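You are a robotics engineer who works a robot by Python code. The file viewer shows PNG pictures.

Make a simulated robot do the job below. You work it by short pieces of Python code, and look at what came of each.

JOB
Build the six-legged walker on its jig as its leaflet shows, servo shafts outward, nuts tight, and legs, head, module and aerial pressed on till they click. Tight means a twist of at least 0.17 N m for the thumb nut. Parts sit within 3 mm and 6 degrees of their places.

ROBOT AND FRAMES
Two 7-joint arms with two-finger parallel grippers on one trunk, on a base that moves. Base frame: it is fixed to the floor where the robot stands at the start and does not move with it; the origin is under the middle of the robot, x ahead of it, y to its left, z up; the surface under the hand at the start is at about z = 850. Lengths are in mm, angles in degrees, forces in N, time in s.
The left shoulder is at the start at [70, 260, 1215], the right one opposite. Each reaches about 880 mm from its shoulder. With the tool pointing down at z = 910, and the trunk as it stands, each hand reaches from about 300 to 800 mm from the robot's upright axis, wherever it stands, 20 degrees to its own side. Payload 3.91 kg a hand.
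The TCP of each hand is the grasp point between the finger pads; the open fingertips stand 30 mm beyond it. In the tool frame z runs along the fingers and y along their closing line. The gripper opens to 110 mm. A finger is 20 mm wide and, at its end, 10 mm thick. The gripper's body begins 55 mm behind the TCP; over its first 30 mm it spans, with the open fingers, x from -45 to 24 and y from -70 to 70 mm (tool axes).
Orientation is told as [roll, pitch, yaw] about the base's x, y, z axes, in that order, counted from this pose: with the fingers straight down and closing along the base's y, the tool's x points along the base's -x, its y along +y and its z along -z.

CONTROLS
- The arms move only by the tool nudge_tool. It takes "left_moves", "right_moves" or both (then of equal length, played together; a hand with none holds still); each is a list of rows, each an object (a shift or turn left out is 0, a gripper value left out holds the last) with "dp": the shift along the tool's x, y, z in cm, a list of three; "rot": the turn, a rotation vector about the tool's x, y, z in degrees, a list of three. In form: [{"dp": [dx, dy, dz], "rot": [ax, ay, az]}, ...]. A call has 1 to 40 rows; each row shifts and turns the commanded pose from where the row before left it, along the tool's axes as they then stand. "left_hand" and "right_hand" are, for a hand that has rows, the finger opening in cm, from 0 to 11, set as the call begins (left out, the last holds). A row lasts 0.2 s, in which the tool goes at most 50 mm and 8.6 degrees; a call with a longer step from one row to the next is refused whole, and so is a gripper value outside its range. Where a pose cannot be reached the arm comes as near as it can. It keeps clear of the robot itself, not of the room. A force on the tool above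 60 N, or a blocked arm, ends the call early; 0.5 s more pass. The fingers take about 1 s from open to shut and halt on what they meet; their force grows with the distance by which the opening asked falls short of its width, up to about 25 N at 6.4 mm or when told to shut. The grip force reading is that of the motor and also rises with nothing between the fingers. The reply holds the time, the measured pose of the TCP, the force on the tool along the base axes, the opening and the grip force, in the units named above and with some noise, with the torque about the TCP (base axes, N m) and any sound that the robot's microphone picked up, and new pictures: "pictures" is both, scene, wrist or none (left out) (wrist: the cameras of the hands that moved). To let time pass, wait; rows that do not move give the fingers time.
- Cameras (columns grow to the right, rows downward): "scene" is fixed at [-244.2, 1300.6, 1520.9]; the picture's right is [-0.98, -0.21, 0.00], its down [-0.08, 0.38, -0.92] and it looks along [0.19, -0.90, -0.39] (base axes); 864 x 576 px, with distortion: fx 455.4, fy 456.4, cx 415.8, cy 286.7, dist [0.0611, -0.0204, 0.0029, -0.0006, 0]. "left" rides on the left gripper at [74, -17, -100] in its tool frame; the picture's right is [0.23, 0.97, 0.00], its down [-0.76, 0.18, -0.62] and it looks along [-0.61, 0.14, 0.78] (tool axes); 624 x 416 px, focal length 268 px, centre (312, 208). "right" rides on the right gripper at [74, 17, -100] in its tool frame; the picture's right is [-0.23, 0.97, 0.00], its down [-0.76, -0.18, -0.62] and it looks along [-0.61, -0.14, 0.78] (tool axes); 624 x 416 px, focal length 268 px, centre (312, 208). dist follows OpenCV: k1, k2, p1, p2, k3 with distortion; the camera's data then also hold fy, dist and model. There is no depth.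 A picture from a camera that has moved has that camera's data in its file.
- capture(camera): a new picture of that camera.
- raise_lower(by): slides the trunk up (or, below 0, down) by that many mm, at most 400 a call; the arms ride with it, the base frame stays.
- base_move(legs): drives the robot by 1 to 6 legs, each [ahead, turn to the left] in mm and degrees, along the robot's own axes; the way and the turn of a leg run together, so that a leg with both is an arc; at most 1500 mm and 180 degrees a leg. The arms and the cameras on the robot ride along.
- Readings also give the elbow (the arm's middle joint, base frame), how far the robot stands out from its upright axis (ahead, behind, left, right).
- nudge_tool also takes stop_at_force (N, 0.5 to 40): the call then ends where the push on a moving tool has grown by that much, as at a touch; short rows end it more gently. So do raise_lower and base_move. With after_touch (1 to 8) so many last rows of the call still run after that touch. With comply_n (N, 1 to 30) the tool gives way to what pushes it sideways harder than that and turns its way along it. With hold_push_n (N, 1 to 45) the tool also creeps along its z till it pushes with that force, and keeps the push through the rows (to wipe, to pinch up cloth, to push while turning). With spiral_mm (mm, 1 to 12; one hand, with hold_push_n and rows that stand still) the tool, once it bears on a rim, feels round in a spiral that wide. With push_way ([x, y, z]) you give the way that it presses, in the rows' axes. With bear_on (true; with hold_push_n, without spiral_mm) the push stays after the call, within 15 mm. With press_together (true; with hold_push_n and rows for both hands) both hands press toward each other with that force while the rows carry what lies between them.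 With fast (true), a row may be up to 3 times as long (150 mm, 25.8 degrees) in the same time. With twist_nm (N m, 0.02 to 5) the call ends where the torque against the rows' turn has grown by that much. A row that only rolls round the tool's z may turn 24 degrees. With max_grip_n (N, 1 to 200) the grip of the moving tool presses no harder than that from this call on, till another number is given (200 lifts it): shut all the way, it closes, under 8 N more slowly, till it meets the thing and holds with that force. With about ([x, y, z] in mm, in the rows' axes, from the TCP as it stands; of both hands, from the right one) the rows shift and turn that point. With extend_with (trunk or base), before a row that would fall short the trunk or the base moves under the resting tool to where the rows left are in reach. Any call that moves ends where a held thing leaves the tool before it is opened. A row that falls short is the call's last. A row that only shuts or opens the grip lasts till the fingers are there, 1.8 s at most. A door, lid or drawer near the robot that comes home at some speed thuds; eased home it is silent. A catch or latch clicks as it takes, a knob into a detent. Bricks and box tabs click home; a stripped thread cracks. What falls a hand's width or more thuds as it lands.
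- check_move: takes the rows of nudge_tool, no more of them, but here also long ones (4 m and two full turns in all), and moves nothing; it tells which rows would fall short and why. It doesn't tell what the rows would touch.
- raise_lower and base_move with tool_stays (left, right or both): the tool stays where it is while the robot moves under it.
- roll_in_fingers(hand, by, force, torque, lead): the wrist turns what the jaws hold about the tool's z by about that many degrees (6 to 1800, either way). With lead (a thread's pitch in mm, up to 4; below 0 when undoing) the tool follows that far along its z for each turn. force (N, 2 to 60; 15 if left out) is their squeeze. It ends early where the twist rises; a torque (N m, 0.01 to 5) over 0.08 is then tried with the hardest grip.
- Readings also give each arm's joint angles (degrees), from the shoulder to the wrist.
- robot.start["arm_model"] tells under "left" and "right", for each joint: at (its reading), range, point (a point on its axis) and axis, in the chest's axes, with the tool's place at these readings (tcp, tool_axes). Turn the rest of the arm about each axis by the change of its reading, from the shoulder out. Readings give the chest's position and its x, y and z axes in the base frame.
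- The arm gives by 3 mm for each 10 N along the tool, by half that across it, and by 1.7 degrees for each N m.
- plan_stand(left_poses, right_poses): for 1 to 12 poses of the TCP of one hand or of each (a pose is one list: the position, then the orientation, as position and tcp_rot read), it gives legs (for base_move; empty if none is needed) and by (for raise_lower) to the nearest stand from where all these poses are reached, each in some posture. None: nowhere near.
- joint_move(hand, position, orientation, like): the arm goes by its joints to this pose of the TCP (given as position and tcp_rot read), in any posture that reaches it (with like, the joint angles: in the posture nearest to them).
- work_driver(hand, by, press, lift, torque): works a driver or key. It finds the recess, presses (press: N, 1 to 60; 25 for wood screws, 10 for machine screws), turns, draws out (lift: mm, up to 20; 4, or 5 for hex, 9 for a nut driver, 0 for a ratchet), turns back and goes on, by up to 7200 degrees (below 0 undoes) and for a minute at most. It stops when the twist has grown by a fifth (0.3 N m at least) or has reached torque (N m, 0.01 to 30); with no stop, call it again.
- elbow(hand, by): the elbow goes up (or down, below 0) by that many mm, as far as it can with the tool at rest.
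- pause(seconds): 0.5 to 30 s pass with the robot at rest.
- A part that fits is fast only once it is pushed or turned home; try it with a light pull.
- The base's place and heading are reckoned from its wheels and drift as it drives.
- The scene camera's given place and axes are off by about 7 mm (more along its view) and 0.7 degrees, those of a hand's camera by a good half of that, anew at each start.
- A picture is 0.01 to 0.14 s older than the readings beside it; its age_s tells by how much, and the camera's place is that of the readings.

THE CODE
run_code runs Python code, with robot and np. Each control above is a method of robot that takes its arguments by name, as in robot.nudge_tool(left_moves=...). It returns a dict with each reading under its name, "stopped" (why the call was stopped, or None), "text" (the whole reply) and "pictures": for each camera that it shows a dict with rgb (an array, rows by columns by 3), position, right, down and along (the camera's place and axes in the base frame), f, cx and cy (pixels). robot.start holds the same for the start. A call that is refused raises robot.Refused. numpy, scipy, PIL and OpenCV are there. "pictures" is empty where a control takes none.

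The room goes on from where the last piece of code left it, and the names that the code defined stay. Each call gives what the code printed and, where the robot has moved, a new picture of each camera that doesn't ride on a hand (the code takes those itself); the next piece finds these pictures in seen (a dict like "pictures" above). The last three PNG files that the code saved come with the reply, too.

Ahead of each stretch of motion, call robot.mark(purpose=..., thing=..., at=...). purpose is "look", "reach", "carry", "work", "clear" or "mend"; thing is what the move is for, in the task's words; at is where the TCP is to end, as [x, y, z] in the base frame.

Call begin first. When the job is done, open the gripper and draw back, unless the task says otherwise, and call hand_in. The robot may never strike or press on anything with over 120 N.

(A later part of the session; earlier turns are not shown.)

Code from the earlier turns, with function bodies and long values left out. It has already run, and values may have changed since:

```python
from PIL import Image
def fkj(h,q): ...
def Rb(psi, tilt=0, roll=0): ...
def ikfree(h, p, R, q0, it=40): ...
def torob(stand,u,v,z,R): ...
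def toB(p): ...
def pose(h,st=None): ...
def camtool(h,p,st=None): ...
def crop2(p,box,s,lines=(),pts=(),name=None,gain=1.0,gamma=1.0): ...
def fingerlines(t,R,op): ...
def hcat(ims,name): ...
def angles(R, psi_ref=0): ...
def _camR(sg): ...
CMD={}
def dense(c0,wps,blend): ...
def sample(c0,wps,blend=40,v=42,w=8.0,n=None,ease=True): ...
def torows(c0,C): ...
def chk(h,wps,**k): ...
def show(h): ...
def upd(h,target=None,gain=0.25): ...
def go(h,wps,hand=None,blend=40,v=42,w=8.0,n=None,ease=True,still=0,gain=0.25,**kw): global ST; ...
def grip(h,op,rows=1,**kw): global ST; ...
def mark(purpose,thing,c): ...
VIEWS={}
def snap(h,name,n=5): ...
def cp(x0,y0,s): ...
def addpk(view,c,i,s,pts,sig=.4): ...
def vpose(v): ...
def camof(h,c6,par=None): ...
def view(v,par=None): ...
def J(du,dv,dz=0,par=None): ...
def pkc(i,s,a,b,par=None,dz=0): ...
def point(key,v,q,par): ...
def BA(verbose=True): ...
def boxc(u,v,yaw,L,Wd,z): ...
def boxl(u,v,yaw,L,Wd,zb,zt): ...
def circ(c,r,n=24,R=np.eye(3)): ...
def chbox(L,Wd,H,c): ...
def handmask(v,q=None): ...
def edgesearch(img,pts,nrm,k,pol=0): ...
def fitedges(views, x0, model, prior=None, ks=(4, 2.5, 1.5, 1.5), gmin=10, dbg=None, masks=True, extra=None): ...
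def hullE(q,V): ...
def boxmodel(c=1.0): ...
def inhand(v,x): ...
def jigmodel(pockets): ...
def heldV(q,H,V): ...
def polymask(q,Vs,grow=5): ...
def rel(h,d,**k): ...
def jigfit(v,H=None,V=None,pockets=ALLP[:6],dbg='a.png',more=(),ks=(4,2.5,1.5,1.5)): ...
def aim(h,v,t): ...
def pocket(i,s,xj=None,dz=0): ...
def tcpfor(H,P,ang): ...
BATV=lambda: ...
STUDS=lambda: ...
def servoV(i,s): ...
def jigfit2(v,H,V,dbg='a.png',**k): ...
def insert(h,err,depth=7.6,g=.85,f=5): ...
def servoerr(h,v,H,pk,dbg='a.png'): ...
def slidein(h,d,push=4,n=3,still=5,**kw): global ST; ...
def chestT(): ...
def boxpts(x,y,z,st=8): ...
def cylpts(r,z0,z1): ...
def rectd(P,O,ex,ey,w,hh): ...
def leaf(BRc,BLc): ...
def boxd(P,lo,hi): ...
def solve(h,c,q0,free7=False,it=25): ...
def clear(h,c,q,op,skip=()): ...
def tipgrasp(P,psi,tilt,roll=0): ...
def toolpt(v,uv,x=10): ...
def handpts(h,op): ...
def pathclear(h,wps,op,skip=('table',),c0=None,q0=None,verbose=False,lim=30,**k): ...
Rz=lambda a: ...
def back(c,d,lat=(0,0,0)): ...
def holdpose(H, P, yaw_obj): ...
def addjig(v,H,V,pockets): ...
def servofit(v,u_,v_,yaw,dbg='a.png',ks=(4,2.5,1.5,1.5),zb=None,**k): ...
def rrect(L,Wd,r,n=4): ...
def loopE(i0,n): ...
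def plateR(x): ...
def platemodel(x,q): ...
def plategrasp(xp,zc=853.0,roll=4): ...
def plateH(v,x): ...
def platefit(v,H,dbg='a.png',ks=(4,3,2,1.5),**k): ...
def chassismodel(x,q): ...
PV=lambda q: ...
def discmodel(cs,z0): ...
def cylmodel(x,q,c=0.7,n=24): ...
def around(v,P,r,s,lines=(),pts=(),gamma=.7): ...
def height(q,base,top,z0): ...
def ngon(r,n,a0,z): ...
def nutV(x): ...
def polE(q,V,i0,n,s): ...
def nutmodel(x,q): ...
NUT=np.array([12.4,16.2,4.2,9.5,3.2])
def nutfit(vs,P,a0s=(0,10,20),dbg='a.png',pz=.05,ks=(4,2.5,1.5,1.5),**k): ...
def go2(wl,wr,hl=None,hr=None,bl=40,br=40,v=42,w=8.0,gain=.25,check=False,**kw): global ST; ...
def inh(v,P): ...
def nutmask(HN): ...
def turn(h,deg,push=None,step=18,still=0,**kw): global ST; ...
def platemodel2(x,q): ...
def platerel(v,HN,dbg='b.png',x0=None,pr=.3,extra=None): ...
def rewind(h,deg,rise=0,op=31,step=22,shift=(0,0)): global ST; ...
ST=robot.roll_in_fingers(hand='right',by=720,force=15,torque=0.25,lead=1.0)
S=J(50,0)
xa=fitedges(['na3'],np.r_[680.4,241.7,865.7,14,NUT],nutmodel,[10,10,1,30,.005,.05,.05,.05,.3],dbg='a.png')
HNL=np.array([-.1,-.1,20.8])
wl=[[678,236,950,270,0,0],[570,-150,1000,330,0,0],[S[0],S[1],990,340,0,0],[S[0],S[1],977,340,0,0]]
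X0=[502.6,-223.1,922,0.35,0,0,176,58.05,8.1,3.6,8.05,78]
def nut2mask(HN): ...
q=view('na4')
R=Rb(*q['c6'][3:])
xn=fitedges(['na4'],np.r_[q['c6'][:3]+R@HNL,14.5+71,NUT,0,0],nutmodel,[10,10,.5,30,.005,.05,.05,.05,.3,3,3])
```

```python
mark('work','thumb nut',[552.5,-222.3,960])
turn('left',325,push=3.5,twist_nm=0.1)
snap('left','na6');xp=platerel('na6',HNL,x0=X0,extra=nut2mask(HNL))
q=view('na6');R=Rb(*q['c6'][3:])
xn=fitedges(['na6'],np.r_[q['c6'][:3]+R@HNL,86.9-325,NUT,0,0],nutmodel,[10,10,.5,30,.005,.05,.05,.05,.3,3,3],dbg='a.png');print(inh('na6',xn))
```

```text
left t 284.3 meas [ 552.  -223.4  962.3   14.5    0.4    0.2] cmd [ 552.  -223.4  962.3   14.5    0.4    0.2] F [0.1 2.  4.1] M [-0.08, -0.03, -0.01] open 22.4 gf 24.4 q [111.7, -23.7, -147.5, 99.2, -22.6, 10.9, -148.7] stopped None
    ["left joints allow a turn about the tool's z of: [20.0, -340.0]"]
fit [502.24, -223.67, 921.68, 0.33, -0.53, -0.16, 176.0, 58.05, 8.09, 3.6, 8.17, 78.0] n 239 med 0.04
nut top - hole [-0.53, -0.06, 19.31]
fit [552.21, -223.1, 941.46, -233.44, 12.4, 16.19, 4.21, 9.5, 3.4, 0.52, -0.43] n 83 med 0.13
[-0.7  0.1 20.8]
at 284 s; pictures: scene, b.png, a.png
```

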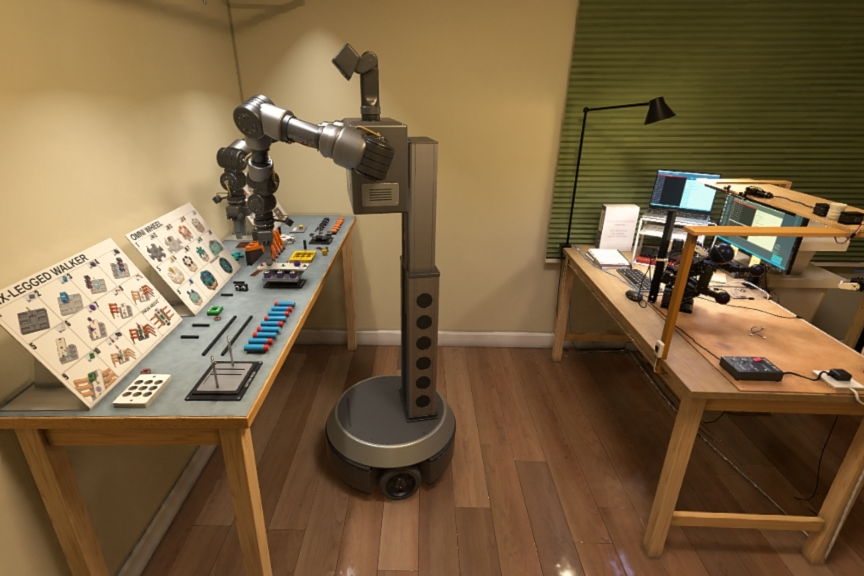

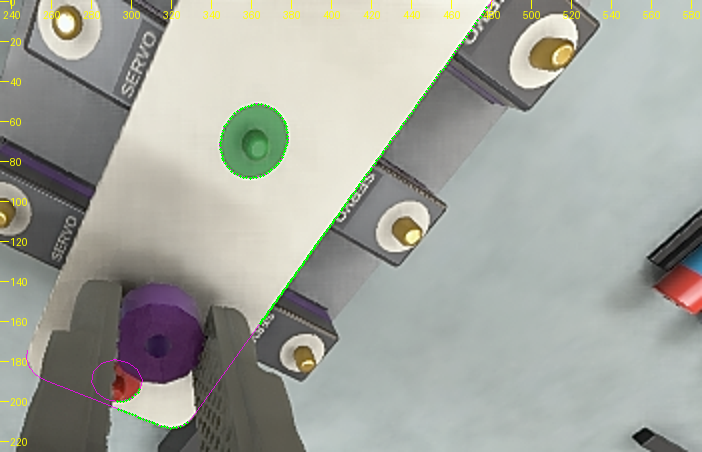

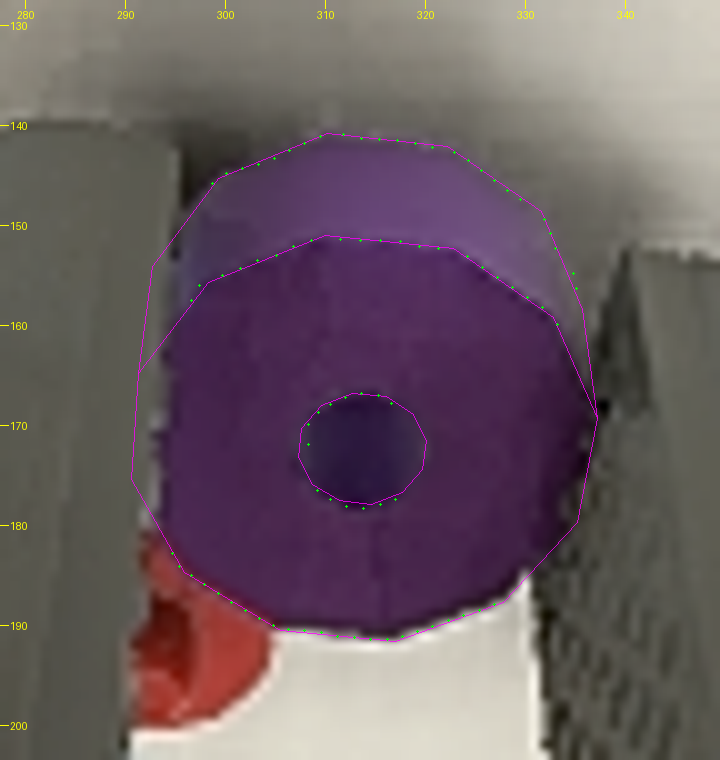

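```python
def stroke(h,deg,step=18,tw=.08,op=19.5):
    global ST
    n=int(np.ceil(abs(deg)/step))+1;w=np.ones(n);w[0]=w[-1]=.5;w=w/w.sum()*deg
    t=CMD[h]-[0,0,0,deg,0,0];q0=ST[h+'_joint angles'][6]
    ST=robot.nudge_tool(**{h+'_moves':[{'dp':[0,0,0]}]+[{'rot':[0,0,float(a)]} for a in w],h+'_hand':op/10},twist_nm=tw)
    if ST['stopped']: t[3]=CMD[h][3]-abs(ST[h+'_joint angles'][6]-q0)
    upd(h,t,0);show(h)
rewind('left',277,rise=2.0,op=31,shift=(0,.5))
stroke('left',240)
snap('left','na7');xp=platerel('na7',HNL,x0=X0,extra=nut2mask(HNL))
for a in (0,15):
    xn=nutfit(['na7'],xp[:3]+plateR(xp)@[50,0,18.6],a0s=(a,),pz=1)[0];print(inh('na7',xn),xn[:3]-(xp[:3]+plateR(xp)@[50,0,0]))
```

```text
left t 288.3 meas [ 553.1 -220.9  962.4  292.    -0.3   -0.3] cmd [ 552.3 -222.4  963.8  291.6    0.2    0.1] F [ 0.4  0.2 -0.1] M [-0.02, 0.01, -0.02] open 31.5 gf 0.1 q [88.2, -6.0, -110.1, 93.4, -70.6, -3.2, 109.1] stopped None
    ["left joints allow a turn about the tool's z of: [300.0, -60.0]"]
left t 292.5 meas [ 552.6 -221.2  962.1   51.7    0.3    0.2] cmd [ 552.3 -222.4  963.8   51.6    0.2    0.1] F [-0.1 -3.   0.4] M [-0.1, 0.01, -0.01] open 22.6 gf 12.9 q [98.7, -10.8, -124.9, 96.7, -52.9, 4.2, -124.2] stopped None
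    ["left joints allow a turn about the tool's z of: [60.0, -300.0]"]
fit [503.02, -222.22, 922.43, 0.75, -0.33, -0.37, 176.0, 58.05, 8.11, 3.6, 8.16, 78.25] n 334 med 0.1
nut top - hole [-0.36, -0.52, 19.37]
fit [552.96, -221.42, 941.76, -0.1, 12.41, 16.2, 4.2, 9.5, 3.42] n 87 med 0.25
[-0.8  0.1 21.1] [-0.1  0.1 19. ]
fit [552.96, -221.46, 941.81, 13.96, 12.42, 16.19, 4.21, 9.5, 3.41] n 87 med 0.08
[-0.8  0.  21.1] [-0.1  0.1 19.1]
at 292 s; pictures: scene, b.png, a.png
```

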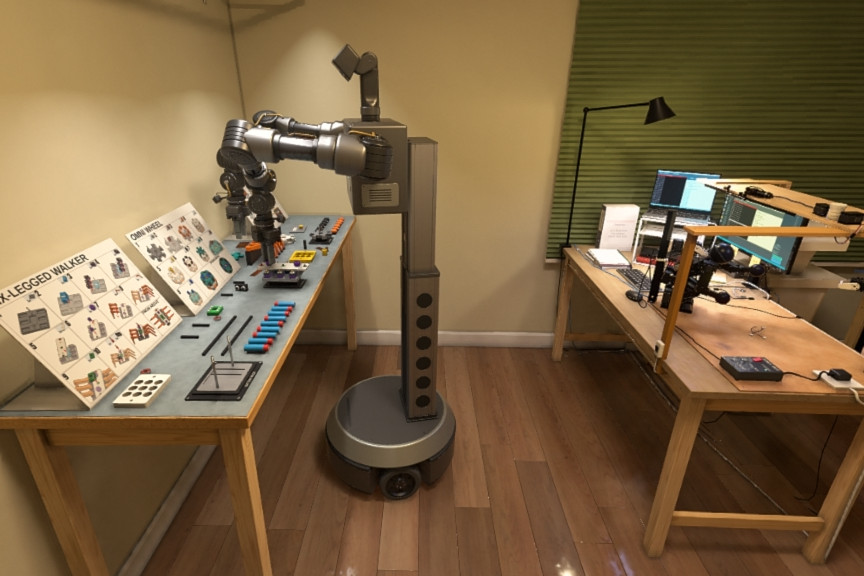

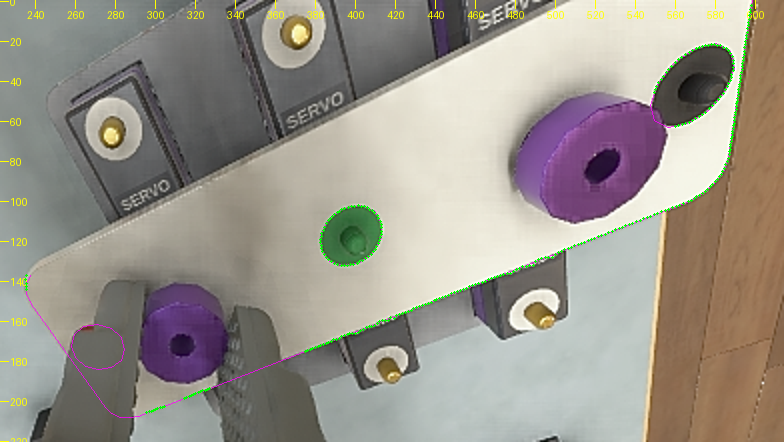

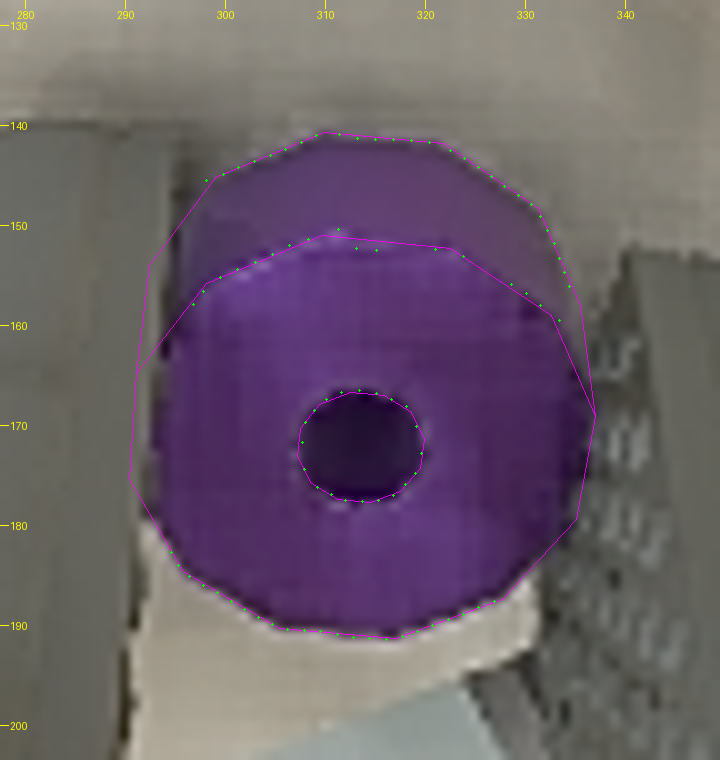

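```python
for k in range(3):
    rewind('left',240,rise=-0.3,op=31)
    stroke('left',240)
    snap('left','na8');xp=platerel('na8',HNL,x0=X0,extra=nut2mask(HNL))
    xn=nutfit(['na8'],xp[:3]+plateR(xp)@[50,0,18.3-.7*k],a0s=(14,),pz=1)[0];print(inh('na8',xn),xn[:3]-(xp[:3]+plateR(xp)@[50,0,0]))
    if ST['stopped']:break
```

```text
left t 295.9 meas [ 553.7 -222.2  963.4  292.1   -0.3   -0.2] cmd [ 552.6 -222.3  963.5  291.7    0.1    0. ] F [ 0.   0.  -0.5] M [-0.01, -0.02, 0.04] open 30.6 gf 0.0 q [86.9, -5.8, -109.2, 92.6, -71.5, -4.0, 108.2] stopped None
    ["left joints allow a turn about the tool's z of: [300.0, -60.0]"]
left t 299.8 meas [ 552.5 -222.3  963.2   51.9    0.4    0.2] cmd [ 552.6 -222.3  963.5   51.7    0.1    0. ] F [2.6 1.  0.2] M [0.02, -0.07, 0.03] open 22.8 gf 11.7 q [96.6, -10.3, -123.7, 95.7, -54.8, 2.9, -125.2] stopped None
    ["left joints allow a turn about the tool's z of: [60.0, -300.0]"]
fit [502.43, -222.93, 922.33, 0.09, -0.35, -0.21, 176.0, 58.05, 8.06, 3.6, 8.14, 78.29] n 338 med 0.1
nut top - hole [0.26, 0.43, 19.44]
fit [552.27, -222.65, 940.92, 10.13, 12.41, 16.19, 4.21, 9.5, 3.44] n 95 med 0.23
[ 0.4  0.1 22. ] [-0.2  0.2 18.3]
left t 303.3 meas [ 552.7 -223.5  962.   291.8   -0.3   -0.2] cmd [ 552.7 -222.6  962.9  291.8   -0.    -0. ] F [-0.4  0.9 -0.1] M [-0.0, -0.02, -0.01] open 30.5 gf 0.1 q [87.2, -6.2, -110.0, 92.6, -70.9, -3.8, 108.4] stopped None
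    ["left joints allow a turn about the tool's z of: [300.0, -60.0]"]
left t 307.3 meas [ 553.  -223.4  961.6   51.8    0.4    0.1] cmd [ 552.7 -222.6  962.9   51.8   -0.    -0. ] F [1.4 0.  0.1] M [-0.02, -0.05, 0.04] open 23.6 gf 13.1 q [96.6, -10.4, -123.8, 95.6, -54.8, 2.9, -125.2] stopped None
    ["left joints allow a turn about the tool's z of: [60.0, -300.0]"]
fit [502.75, -223.47, 922.23, 0.22, -0.01, -0.29, 176.0, 58.05, 8.1, 3.6, 8.14, 78.27] n 340 med 0.1
nut top - hole [0.11, -0.03, 18.64]
fit [552.72, -223.14, 940.03, 6.83, 12.41, 16.19, 4.21, 9.5, 3.41] n 97 med 0.1
[-0.1  0.1 21.6] [-0.   0.1 17.8]
left t 311.0 meas [ 552.6 -223.3  962.1  291.7   -0.4   -0.2] cmd [ 552.7 -222.8  962.5  291.7   -0.1   -0.1] F [-0.   0.3  0. ] M [-0.0, 0.03, 0.02] open 31.3 gf 0.0 q [87.7, -6.1, -110.0, 93.1, -70.7, -3.3, 108.6] stopped None
    ["left joints allow a turn about the tool's z of: [300.0, -60.0]"]
left t 314.9 meas [ 552.2 -221.9  961.8   51.7    0.4    0.2] cmd [ 552.7 -222.8  962.5   51.7   -0.1   -0.1] F [ 2.  -0.2  0.9] M [0.04, -0.02, 0.01] open 24.3 gf 15.0 q [97.7, -10.7, -124.7, 96.2, -53.6, 3.4, -124.7] stopped None
    ["left joints allow a turn about the tool's z of: [60.0, -300.0]"]
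fit [502.53, -222.58, 922.24, 0.65, 0.01, -0.35, 176.0, 58.05, 8.11, 3.6, 8.15, 78.26] n 346 med 0.09
nut top - hole [0.21, 0.18, 18.74]
fit [552.5, -221.92, 939.35, 8.28, 12.43, 16.18, 4.22, 9.5, 3.43] n 103 med 0.14
[ 0.1  0.  22.4] [-0.   0.1 17.1]
at 315 s; pictures: scene, b.png, a.png
```

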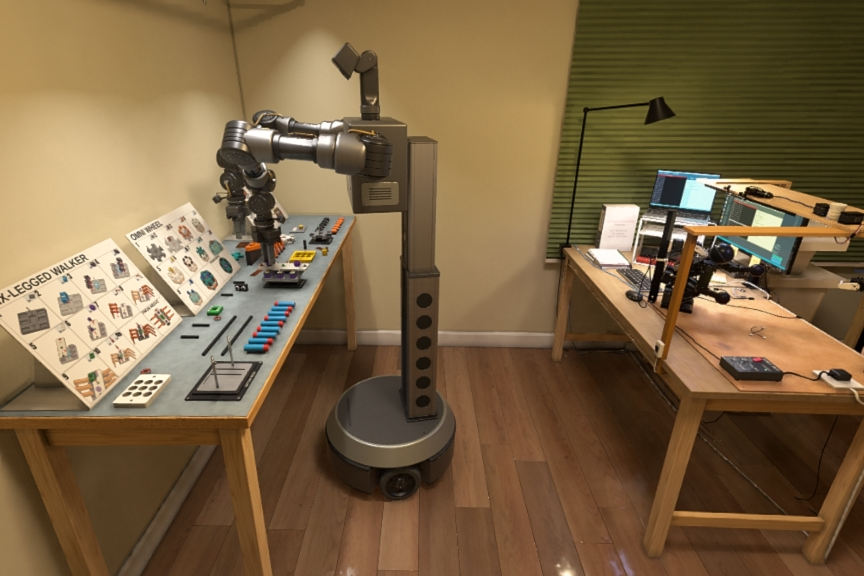

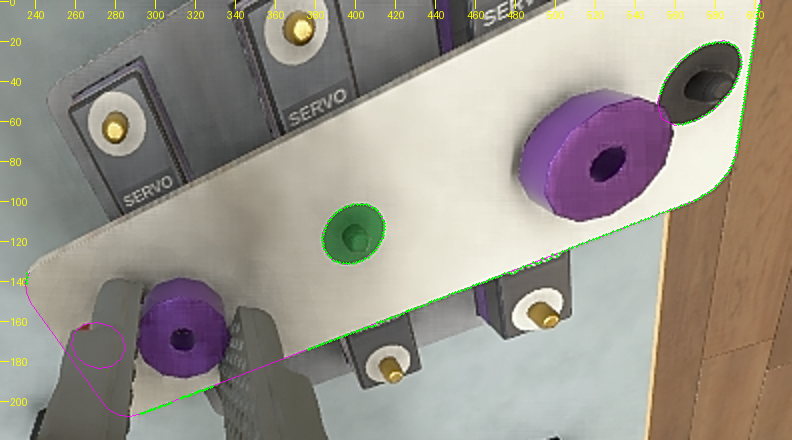

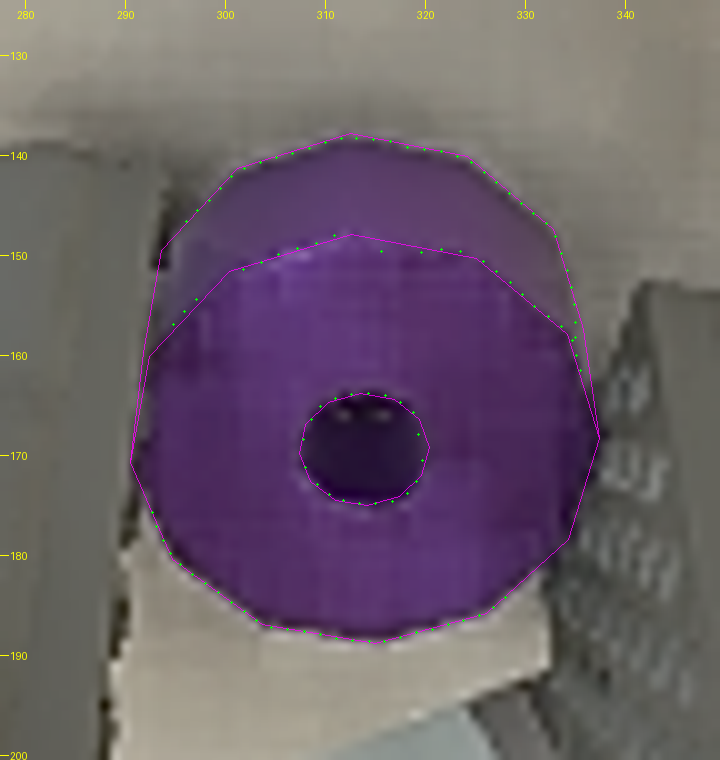

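```python
ST=robot.roll_in_fingers(hand='left',by=720,force=15,torque=0.25,lead=1.0)
CMD['left'][3]=ST['left_joint angles'][6]+181;upd('left');show('left')
snap('left','na9');xp=platerel('na9',HNL,x0=X0,extra=nut2mask(HNL))
for a in(0,15):
    xn=nutfit(['na9'],xp[:3]+plateR(xp)@[50,0,16.5],a0s=(a,),pz=3)[0];print(inh('na9',xn),xn[:3]-(xp[:3]+plateR(xp)@[50,0,0]))
Image.fromarray(VIEWS['na9']['rgb']).resize((1248,832),Image.BICUBIC).save('c.png')
```

```text
left t 346.3 meas [ 551.8 -223.1  959.8  197.1    0.3    0.5] cmd [ 551.8 -223.1  959.8  197.1    0.3    0.5] F [ 0.2 -0.1  0.1] M [0.01, 0.01, 0.01] open 37.6 gf 0.1 q [81.4, -4.6, -101.0, 90.5, -80.3, -8.3, 10.1] stopped it turns too hard, or the strokes slip, at about 0.20 N m
    ['fingers rolled: 180.0', 'strokes: 3', 'stopped: it turns too hard, or the strokes slip, at about 0.20 N m']
fit [502.69, -223.34, 921.94, 0.37, 0.54, 0.39, 176.0, 58.05, 8.1, 3.6, 8.15, 78.0] n 118 med 0.11
nut top - hole [-1.27, 0.27, 17.21]
fit [552.43, -222.44, 938.79, -4.32, 12.4, 16.2, 4.2, 9.5, 3.31] n 132 med 0.11
[ 1.  -0.1 20.7] [-0.3  0.6 17.3]
fit [552.46, -222.42, 938.85, 23.82, 12.4, 16.2, 4.2, 9.5, 3.27] n 129 med 0.14
[ 1.  -0.1 20.6] [-0.2  0.6 17.4]
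at 346 s; pictures: scene, b.png, a.png, c.png
```

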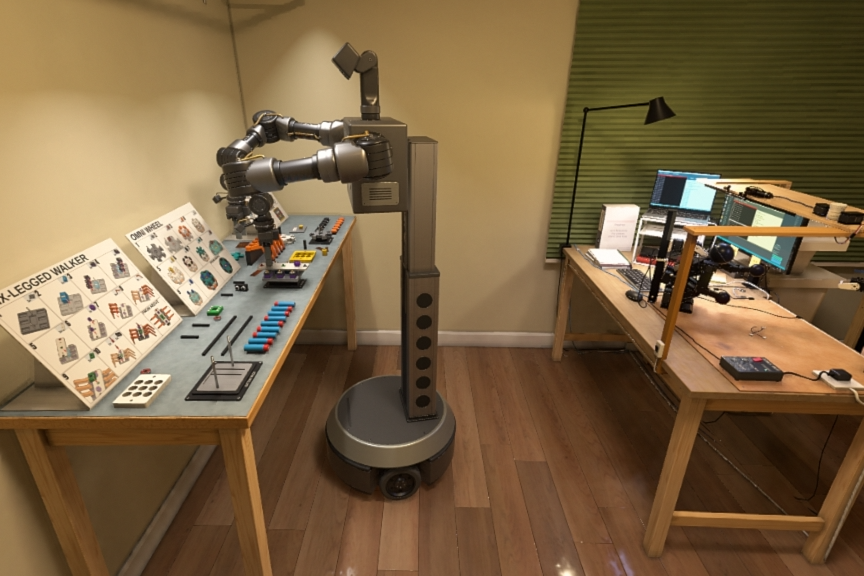

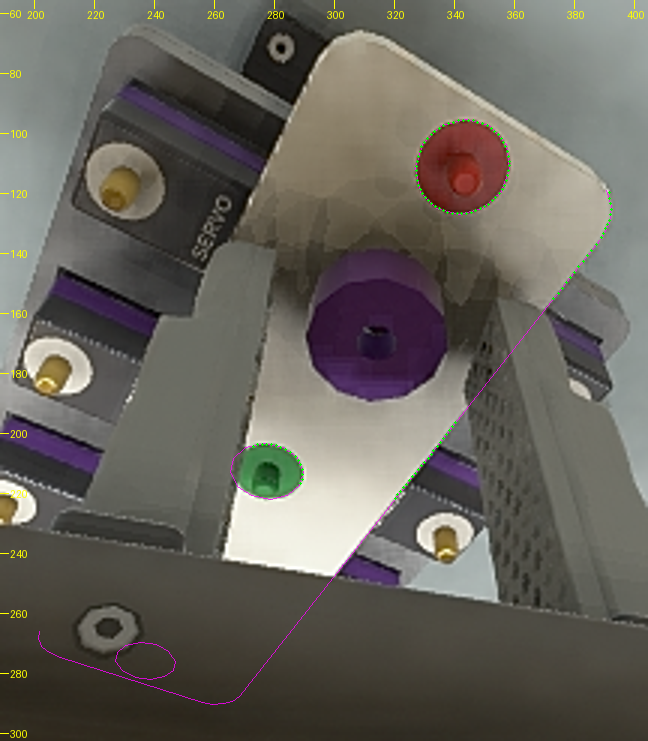

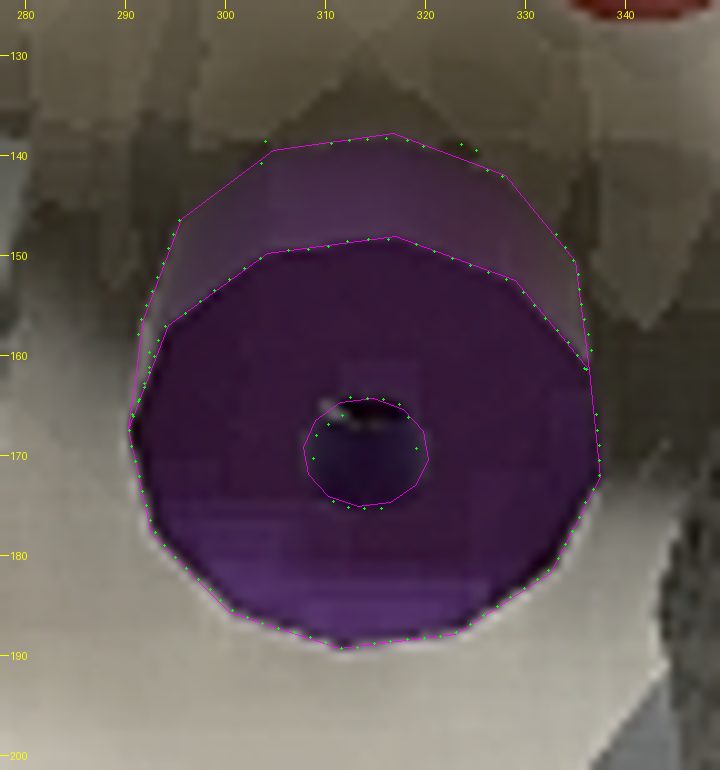

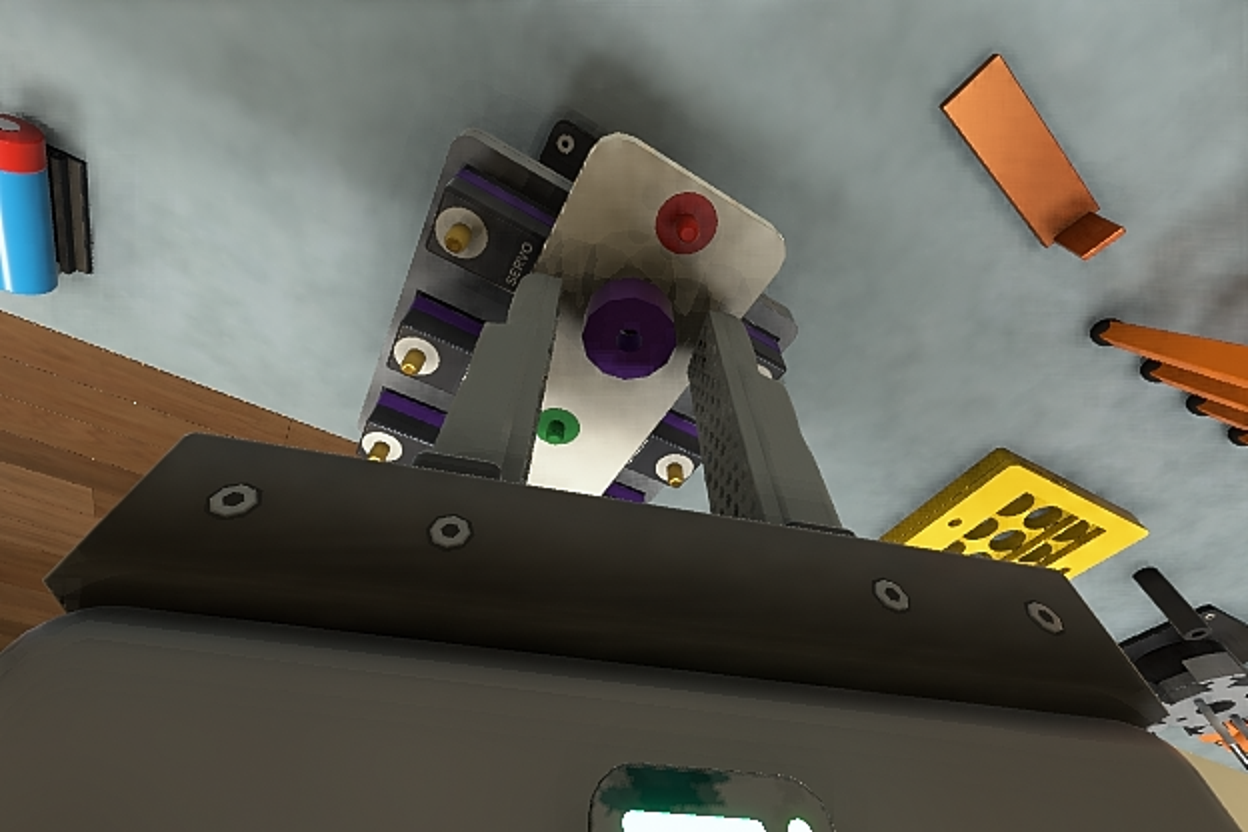

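```python
mark('work','thumb nut',[552,-223,959.8])
q0=ST['left_joint angles'][6];psi0=CMD['left'][3]
ST=robot.nudge_tool(left_moves=[{'dp':[0,0,0]}]+[{'rot':[0,0,3.0]}]*10,left_hand=0,twist_nm=0.25)
upd('left');show('left')
Ms=[];
for i in range(4):
    r=robot.capture(camera='left');Ms.append(r.get('left_moment'))
print(Ms)
snap('left','na10');xp=platerel('na10',HNL,x0=X0,extra=nut2mask(HNL))
for a in(-4,-14,-24):
    xn=nutfit(['na10'],xp[:3]+plateR(xp)@[50,0,16.8],a0s=(a,),pz=1)[0];print(inh('na10',xn),xn[:3]-(xp[:3]+plateR(xp)@[50,0,0]))
```

```text
left t 349.7 meas [ 551.9 -223.2  960.3  167.3    0.3    0.4] cmd [ 551.9 -223.2  960.3  167.3    0.3    0.4] F [-0.   0.3 -0.1] M [0.0, 0.0, 0.13] open 22.4 gf 25.1 q [88.4, -6.4, -110.8, 93.0, -69.9, -2.4, -15.6] stopped None
    ["left joints allow a turn about the tool's z of: [170.0, -190.0]"]
[None, None, None, None]
fit [502.73, -223.4, 922.43, -0.11, 0.19, 0.14, 176.0, 58.05, 8.08, 3.6, 8.12, 78.0] n 148 med 0.11
nut top - hole [-1.21, 0.69, 17.3]
fit [552.21, -223.08, 938.83, -6.81, 12.4, 16.2, 4.2, 9.5, 3.15] n 67 med 0.08
[ 0.6  0.  21.5] [-0.5  0.4 16.6]
fit [552.23, -223.08, 938.85, -7.12, 12.4, 16.2, 4.2, 9.5, 3.16] n 70 med 0.09
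[ 0.7  0.  21.5] [-0.5  0.4 16.6]
fit [552.35, -223.09, 939.06, -33.35, 12.4, 16.2, 4.2, 9.5, 2.88] n 70 med 0.13
[ 0.8 -0.  21.3] [-0.4  0.4 16.8]
at 350 s; pictures: scene, b.png, a.png
```

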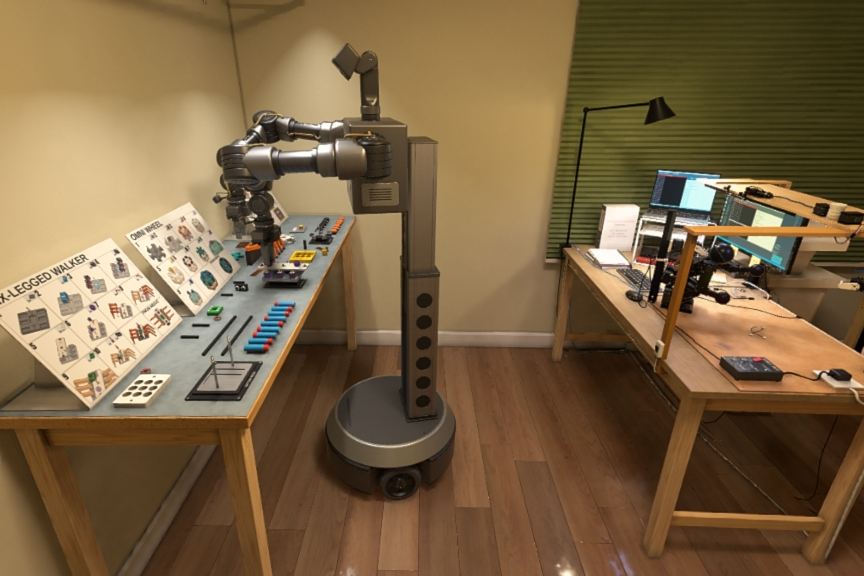

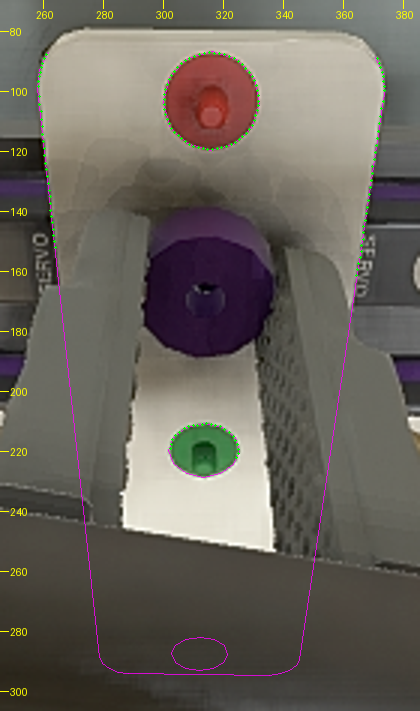

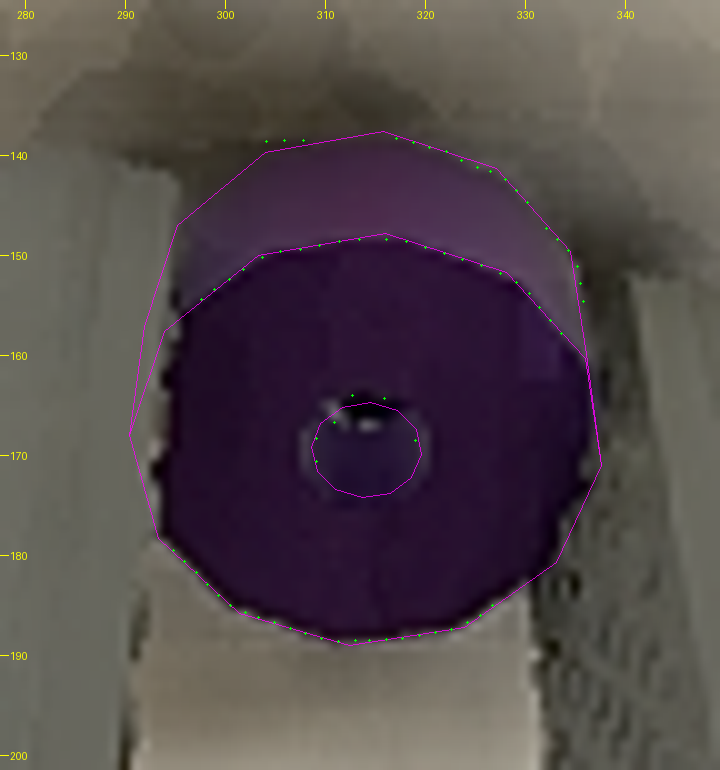

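```python
ST=robot.nudge_tool(left_moves=[{'rot':[0,0,4.0]}]*3,twist_nm=0.14)
upd('left');show('left')
snap('left','na11');xp=platerel('na11',HNL,x0=X0,extra=nut2mask(HNL))
for a in(-7,-13,-19):
    xn=nutfit(['na11'],xp[:3]+plateR(xp)@[49.5,.4,16.7],a0s=(a,),pz=1,ks=(2.5,1.5,1.5,1.5))[0];print(inh('na11',xn),xn[:3]-(xp[:3]+plateR(xp)@[50,0,0]))
hcat([crop2(view(v),(280,130,350,200),8,gamma=.5) for v in('na9','na10','na11')],'c.png')
```

```text
left t 351.3 meas [ 552.3 -223.1  960.2  155.2    0.4    0.3] cmd [ 552.3 -223.1  960.2  155.2    0.4    0.3] F [-0.2  0.   0. ] M [0.02, -0.02, 0.05] open 22.6 gf 24.9 q [89.3, -6.8, -112.2, 93.0, -68.4, -1.5, -27.3] stopped stopped in row 3 (left hand): the torque grew by the amount asked; the commanded pose is now the measured one
    ["left joints allow a turn about the tool's z of: [160.0, -200.0]", 'stopped in row 3 (left hand): the torque grew by the amount asked; the commanded pose is now the measured one']
fit [503.1, -223.86, 921.8, -0.04, 0.11, 0.0, 176.0, 58.05, 8.1, 3.6, 8.1, 78.0] n 141 med 0.11
nut top - hole [-0.81, 0.75, 17.29]
fit [552.46, -223.43, 938.23, -17.09, 12.4, 16.2, 4.2, 9.5, 3.39] n 72 med 0.1
[ 0.2  0.1 21.6] [-0.6  0.5 16.5]
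fit [552.48, -223.43, 938.26, -17.56, 12.4, 16.2, 4.2, 9.5, 3.41] n 74 med 0.1
[ 0.2  0.1 21.5] [-0.6  0.5 16.6]
fit [552.48, -223.43, 938.27, -17.57, 12.4, 16.2, 4.2, 9.5, 3.41] n 74 med 0.1
[ 0.2  0.1 21.5] [-0.6  0.5 16.6]
at 351 s; pictures: scene, b.png, a.png, c.png
```

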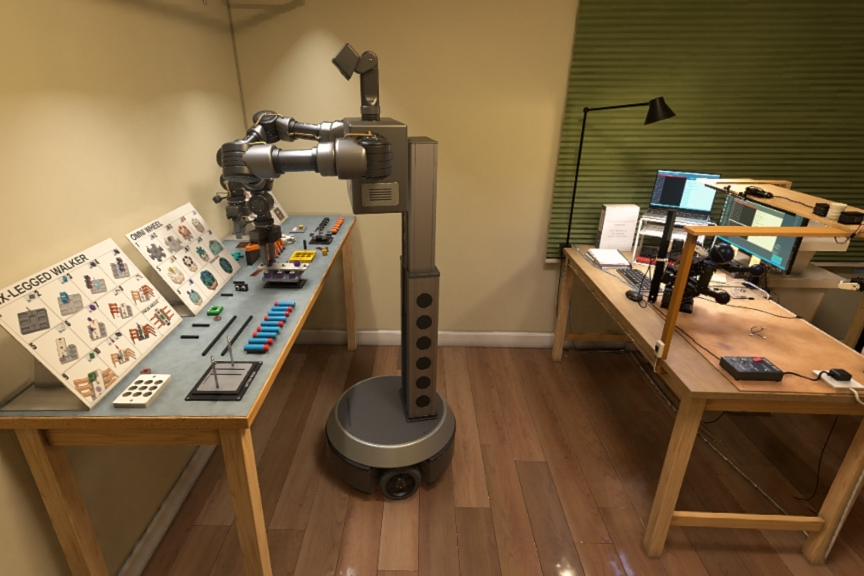

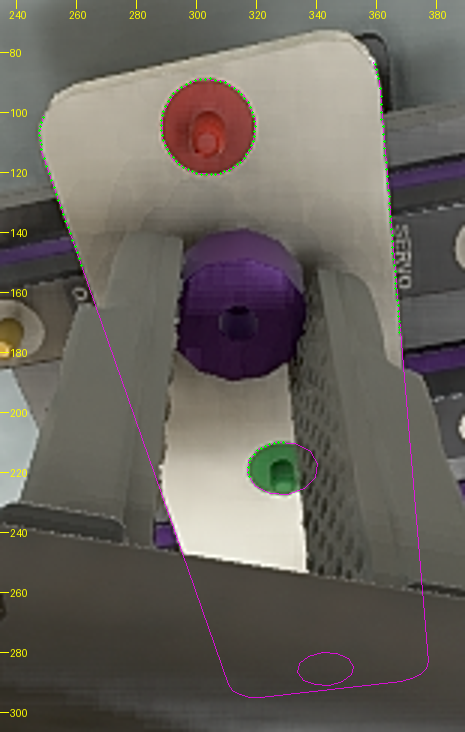

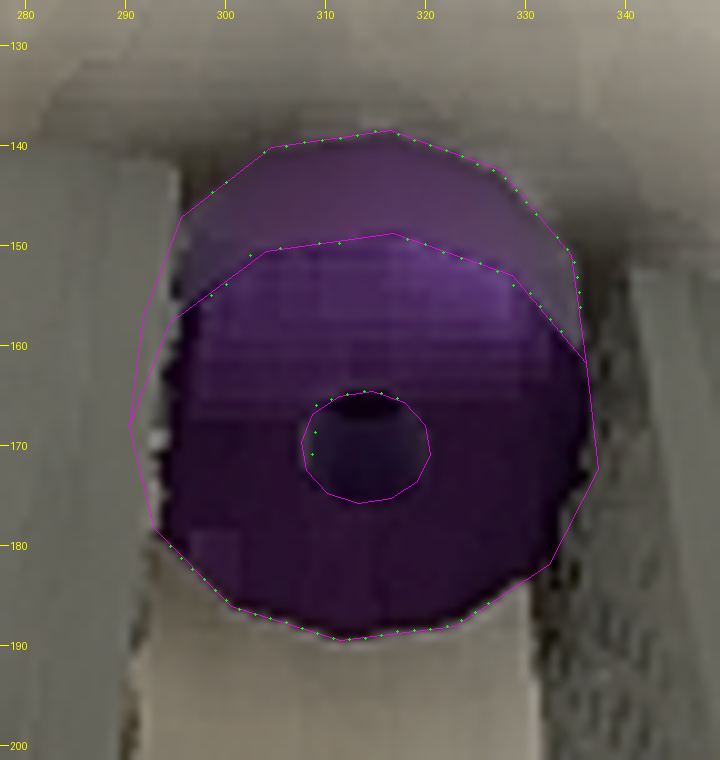

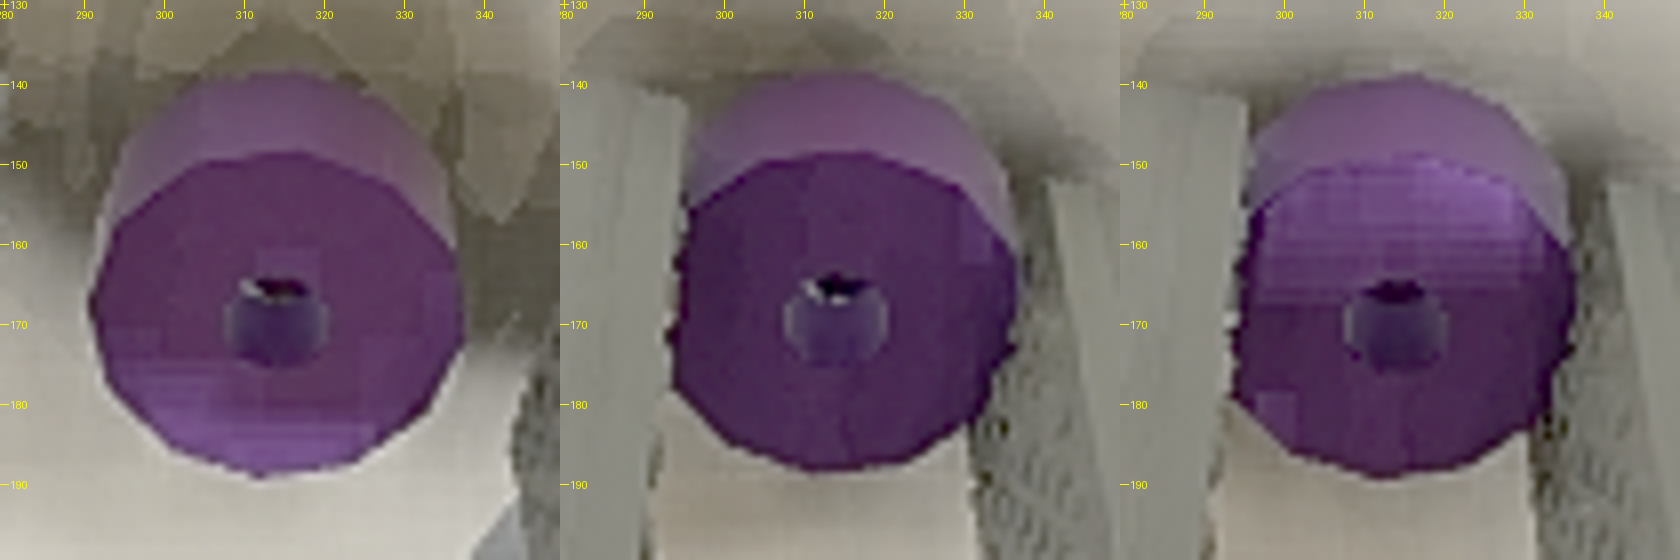

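```python
ST=robot.nudge_tool(left_moves=[{'rot':[0,0,3.0]}]*9,twist_nm=0.22)
upd('left');show('left')
snap('left','na12');xp=platerel('na12',HNL,x0=X0,extra=nut2mask(HNL))
a=-17.5+(CMD['left'][3]-155.2)
xn=nutfit(['na12'],xp[:3]+plateR(xp)@[49.5,.4,16.5],a0s=(a,a+6),pz=1,ks=(2.5,1.5,1.5,1.5))[0];print(a,inh('na12',xn),xn[:3]-(xp[:3]+plateR(xp)@[50,0,0]))
```

```text
left t 352.2 meas [ 552.2 -221.9  959.6  153.5    0.6    0.3] cmd [ 552.2 -221.9  959.6  153.5    0.6    0.3] F [0.1 1.3 0.1] M [-0.01, -0.08, -0.16] open 22.6 gf 24.9 q [89.4, -6.9, -112.3, 92.9, -68.4, -1.3, -29.0] stopped stopped in row 2 (left hand): the torque grew by the amount asked; the commanded pose is now the measured one
    ["left joints allow a turn about the tool's z of: [160.0, -200.0]", 'stopped in row 2 (left hand): the torque grew by the amount asked; the commanded pose is now the measured one']
fit [502.27, -222.6, 921.74, 0.76, 0.24, -0.0, 176.0, 58.05, 8.12, 3.6, 8.11, 78.0] n 140 med 0.12
nut top - hole [-0.65, 0.65, 17.39]
fit [551.59, -221.51, 938.05, -18.65, 12.41, 16.19, 4.21, 9.5, 3.37] n 70 med 0.09
fit [551.59, -221.49, 938.04, -17.67, 12.4, 16.19, 4.21, 9.5, 3.38] n 69 med 0.1
-19.19999999999996 [-0.   0.1 21.7] [-0.7  0.4 16.5]
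at 352 s; pictures: scene, b.png, a.png
```

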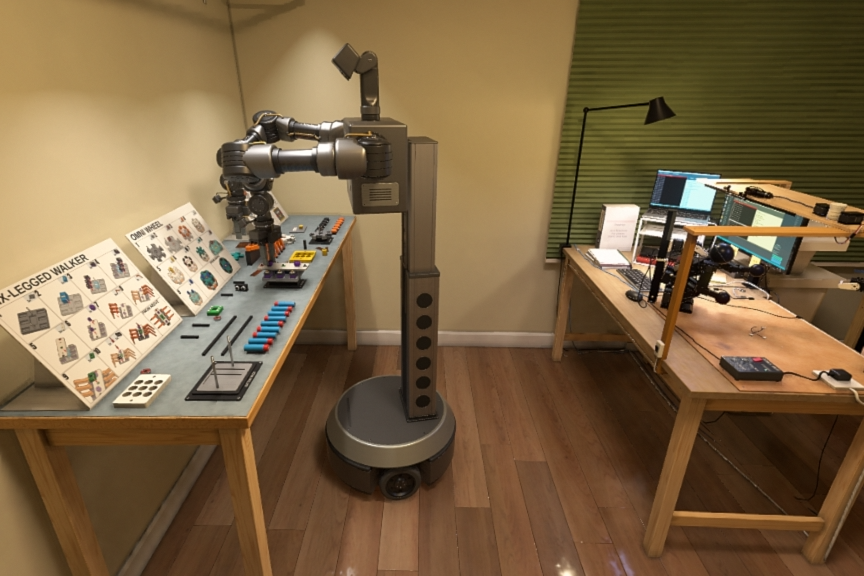

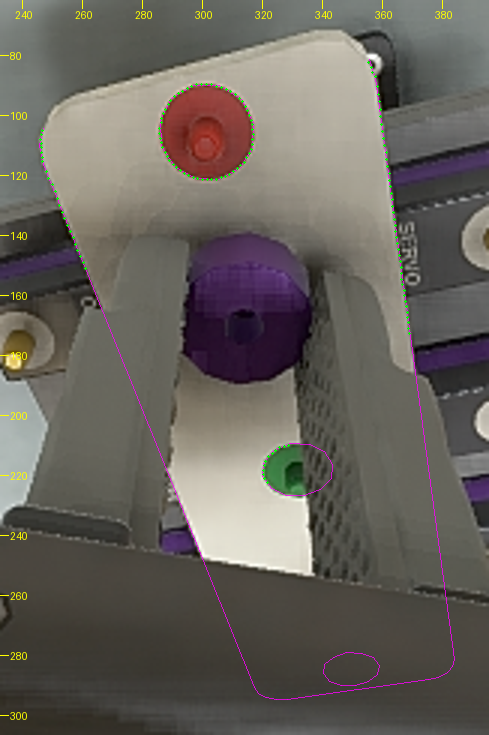

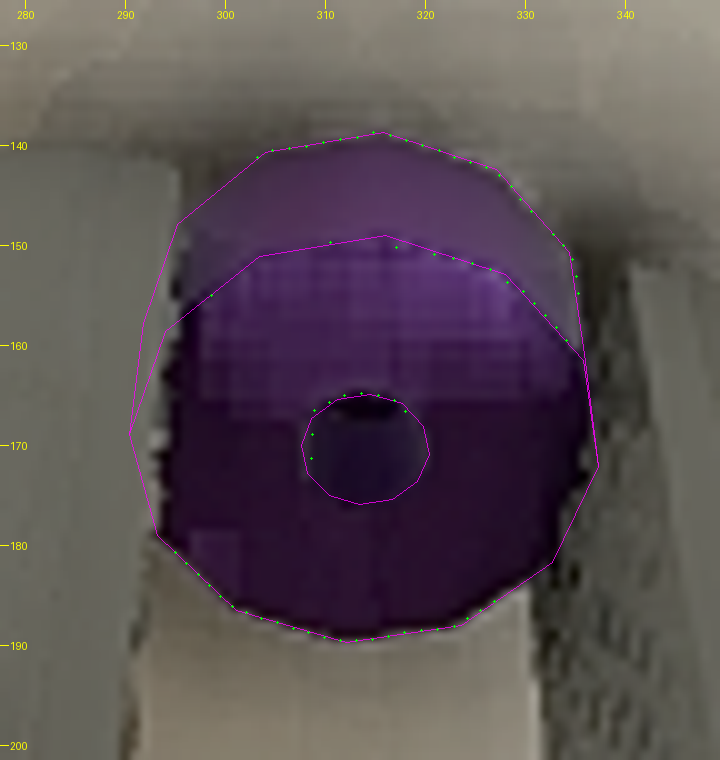

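```python
c=CMD['left'].copy()
wl=[c+[0,0,42,4,-.6,-.3],[640,-10,1000,262,0,0],[650,8,940,270,0,0]]
chk('left',wl,blend=25);q=pathclear('left',wl,55,lim=60)
def openmove(h,op,wps,**k):
    global ST
    C=sample(CMD[h],wps,**k);rows=[{'dp':[0,0,0]}]+torows(CMD[h],C)
    ST=robot.nudge_tool(**{h+'_moves':rows[:40],h+'_hand':op/10})
    if len(rows)>40 and not ST['stopped']: ST=robot.nudge_tool(**{h+'_moves':rows[40:]})
    upd(h,C[-1]);show(h)
mark('clear','thumb nut',wl[-1])
openmove('left',54,wl,blend=[22,40])
snap('left','m0');print(view('m0')['c6'])
Image.fromarray(VIEWS['m0']['rgb']).resize((1248,832),Image.BICUBIC).save('a.png')
snap('right','l1a');print(view('l1a')['c6'])
crop2(view('l1a'),(310,40,624,240),5,name='b.png')
```

```text
18 every row is in reach
n 24 err 0.0 margin 16 qend [  86.   17. -112.   77.  -67.    2.   48.] {'omni': (48.0, 'fing', 23)}
left t 356.8 meas [648.9   8.1 940.7 270.6   0.1   0.1] cmd [649.7   8.  940.2 270.1   0.    0. ] F [ 0.6 -0.   0.4] M [0.01, 0.01, 0.01] open 54.1 gf 0.1 q [86.0, 17.7, -111.1, 76.9, -67.3, 1.4, 48.5] stopped None
    ["left joints allow a turn about the tool's z of: [240.0, -130.0]"]
[649.2   8.1 940.5 270.4   0.1   0.1]
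[ 710.5 -398.9 1002.3  179.8   -0.3    0.2]
at 357 s; pictures: scene, a.png, b.png
```

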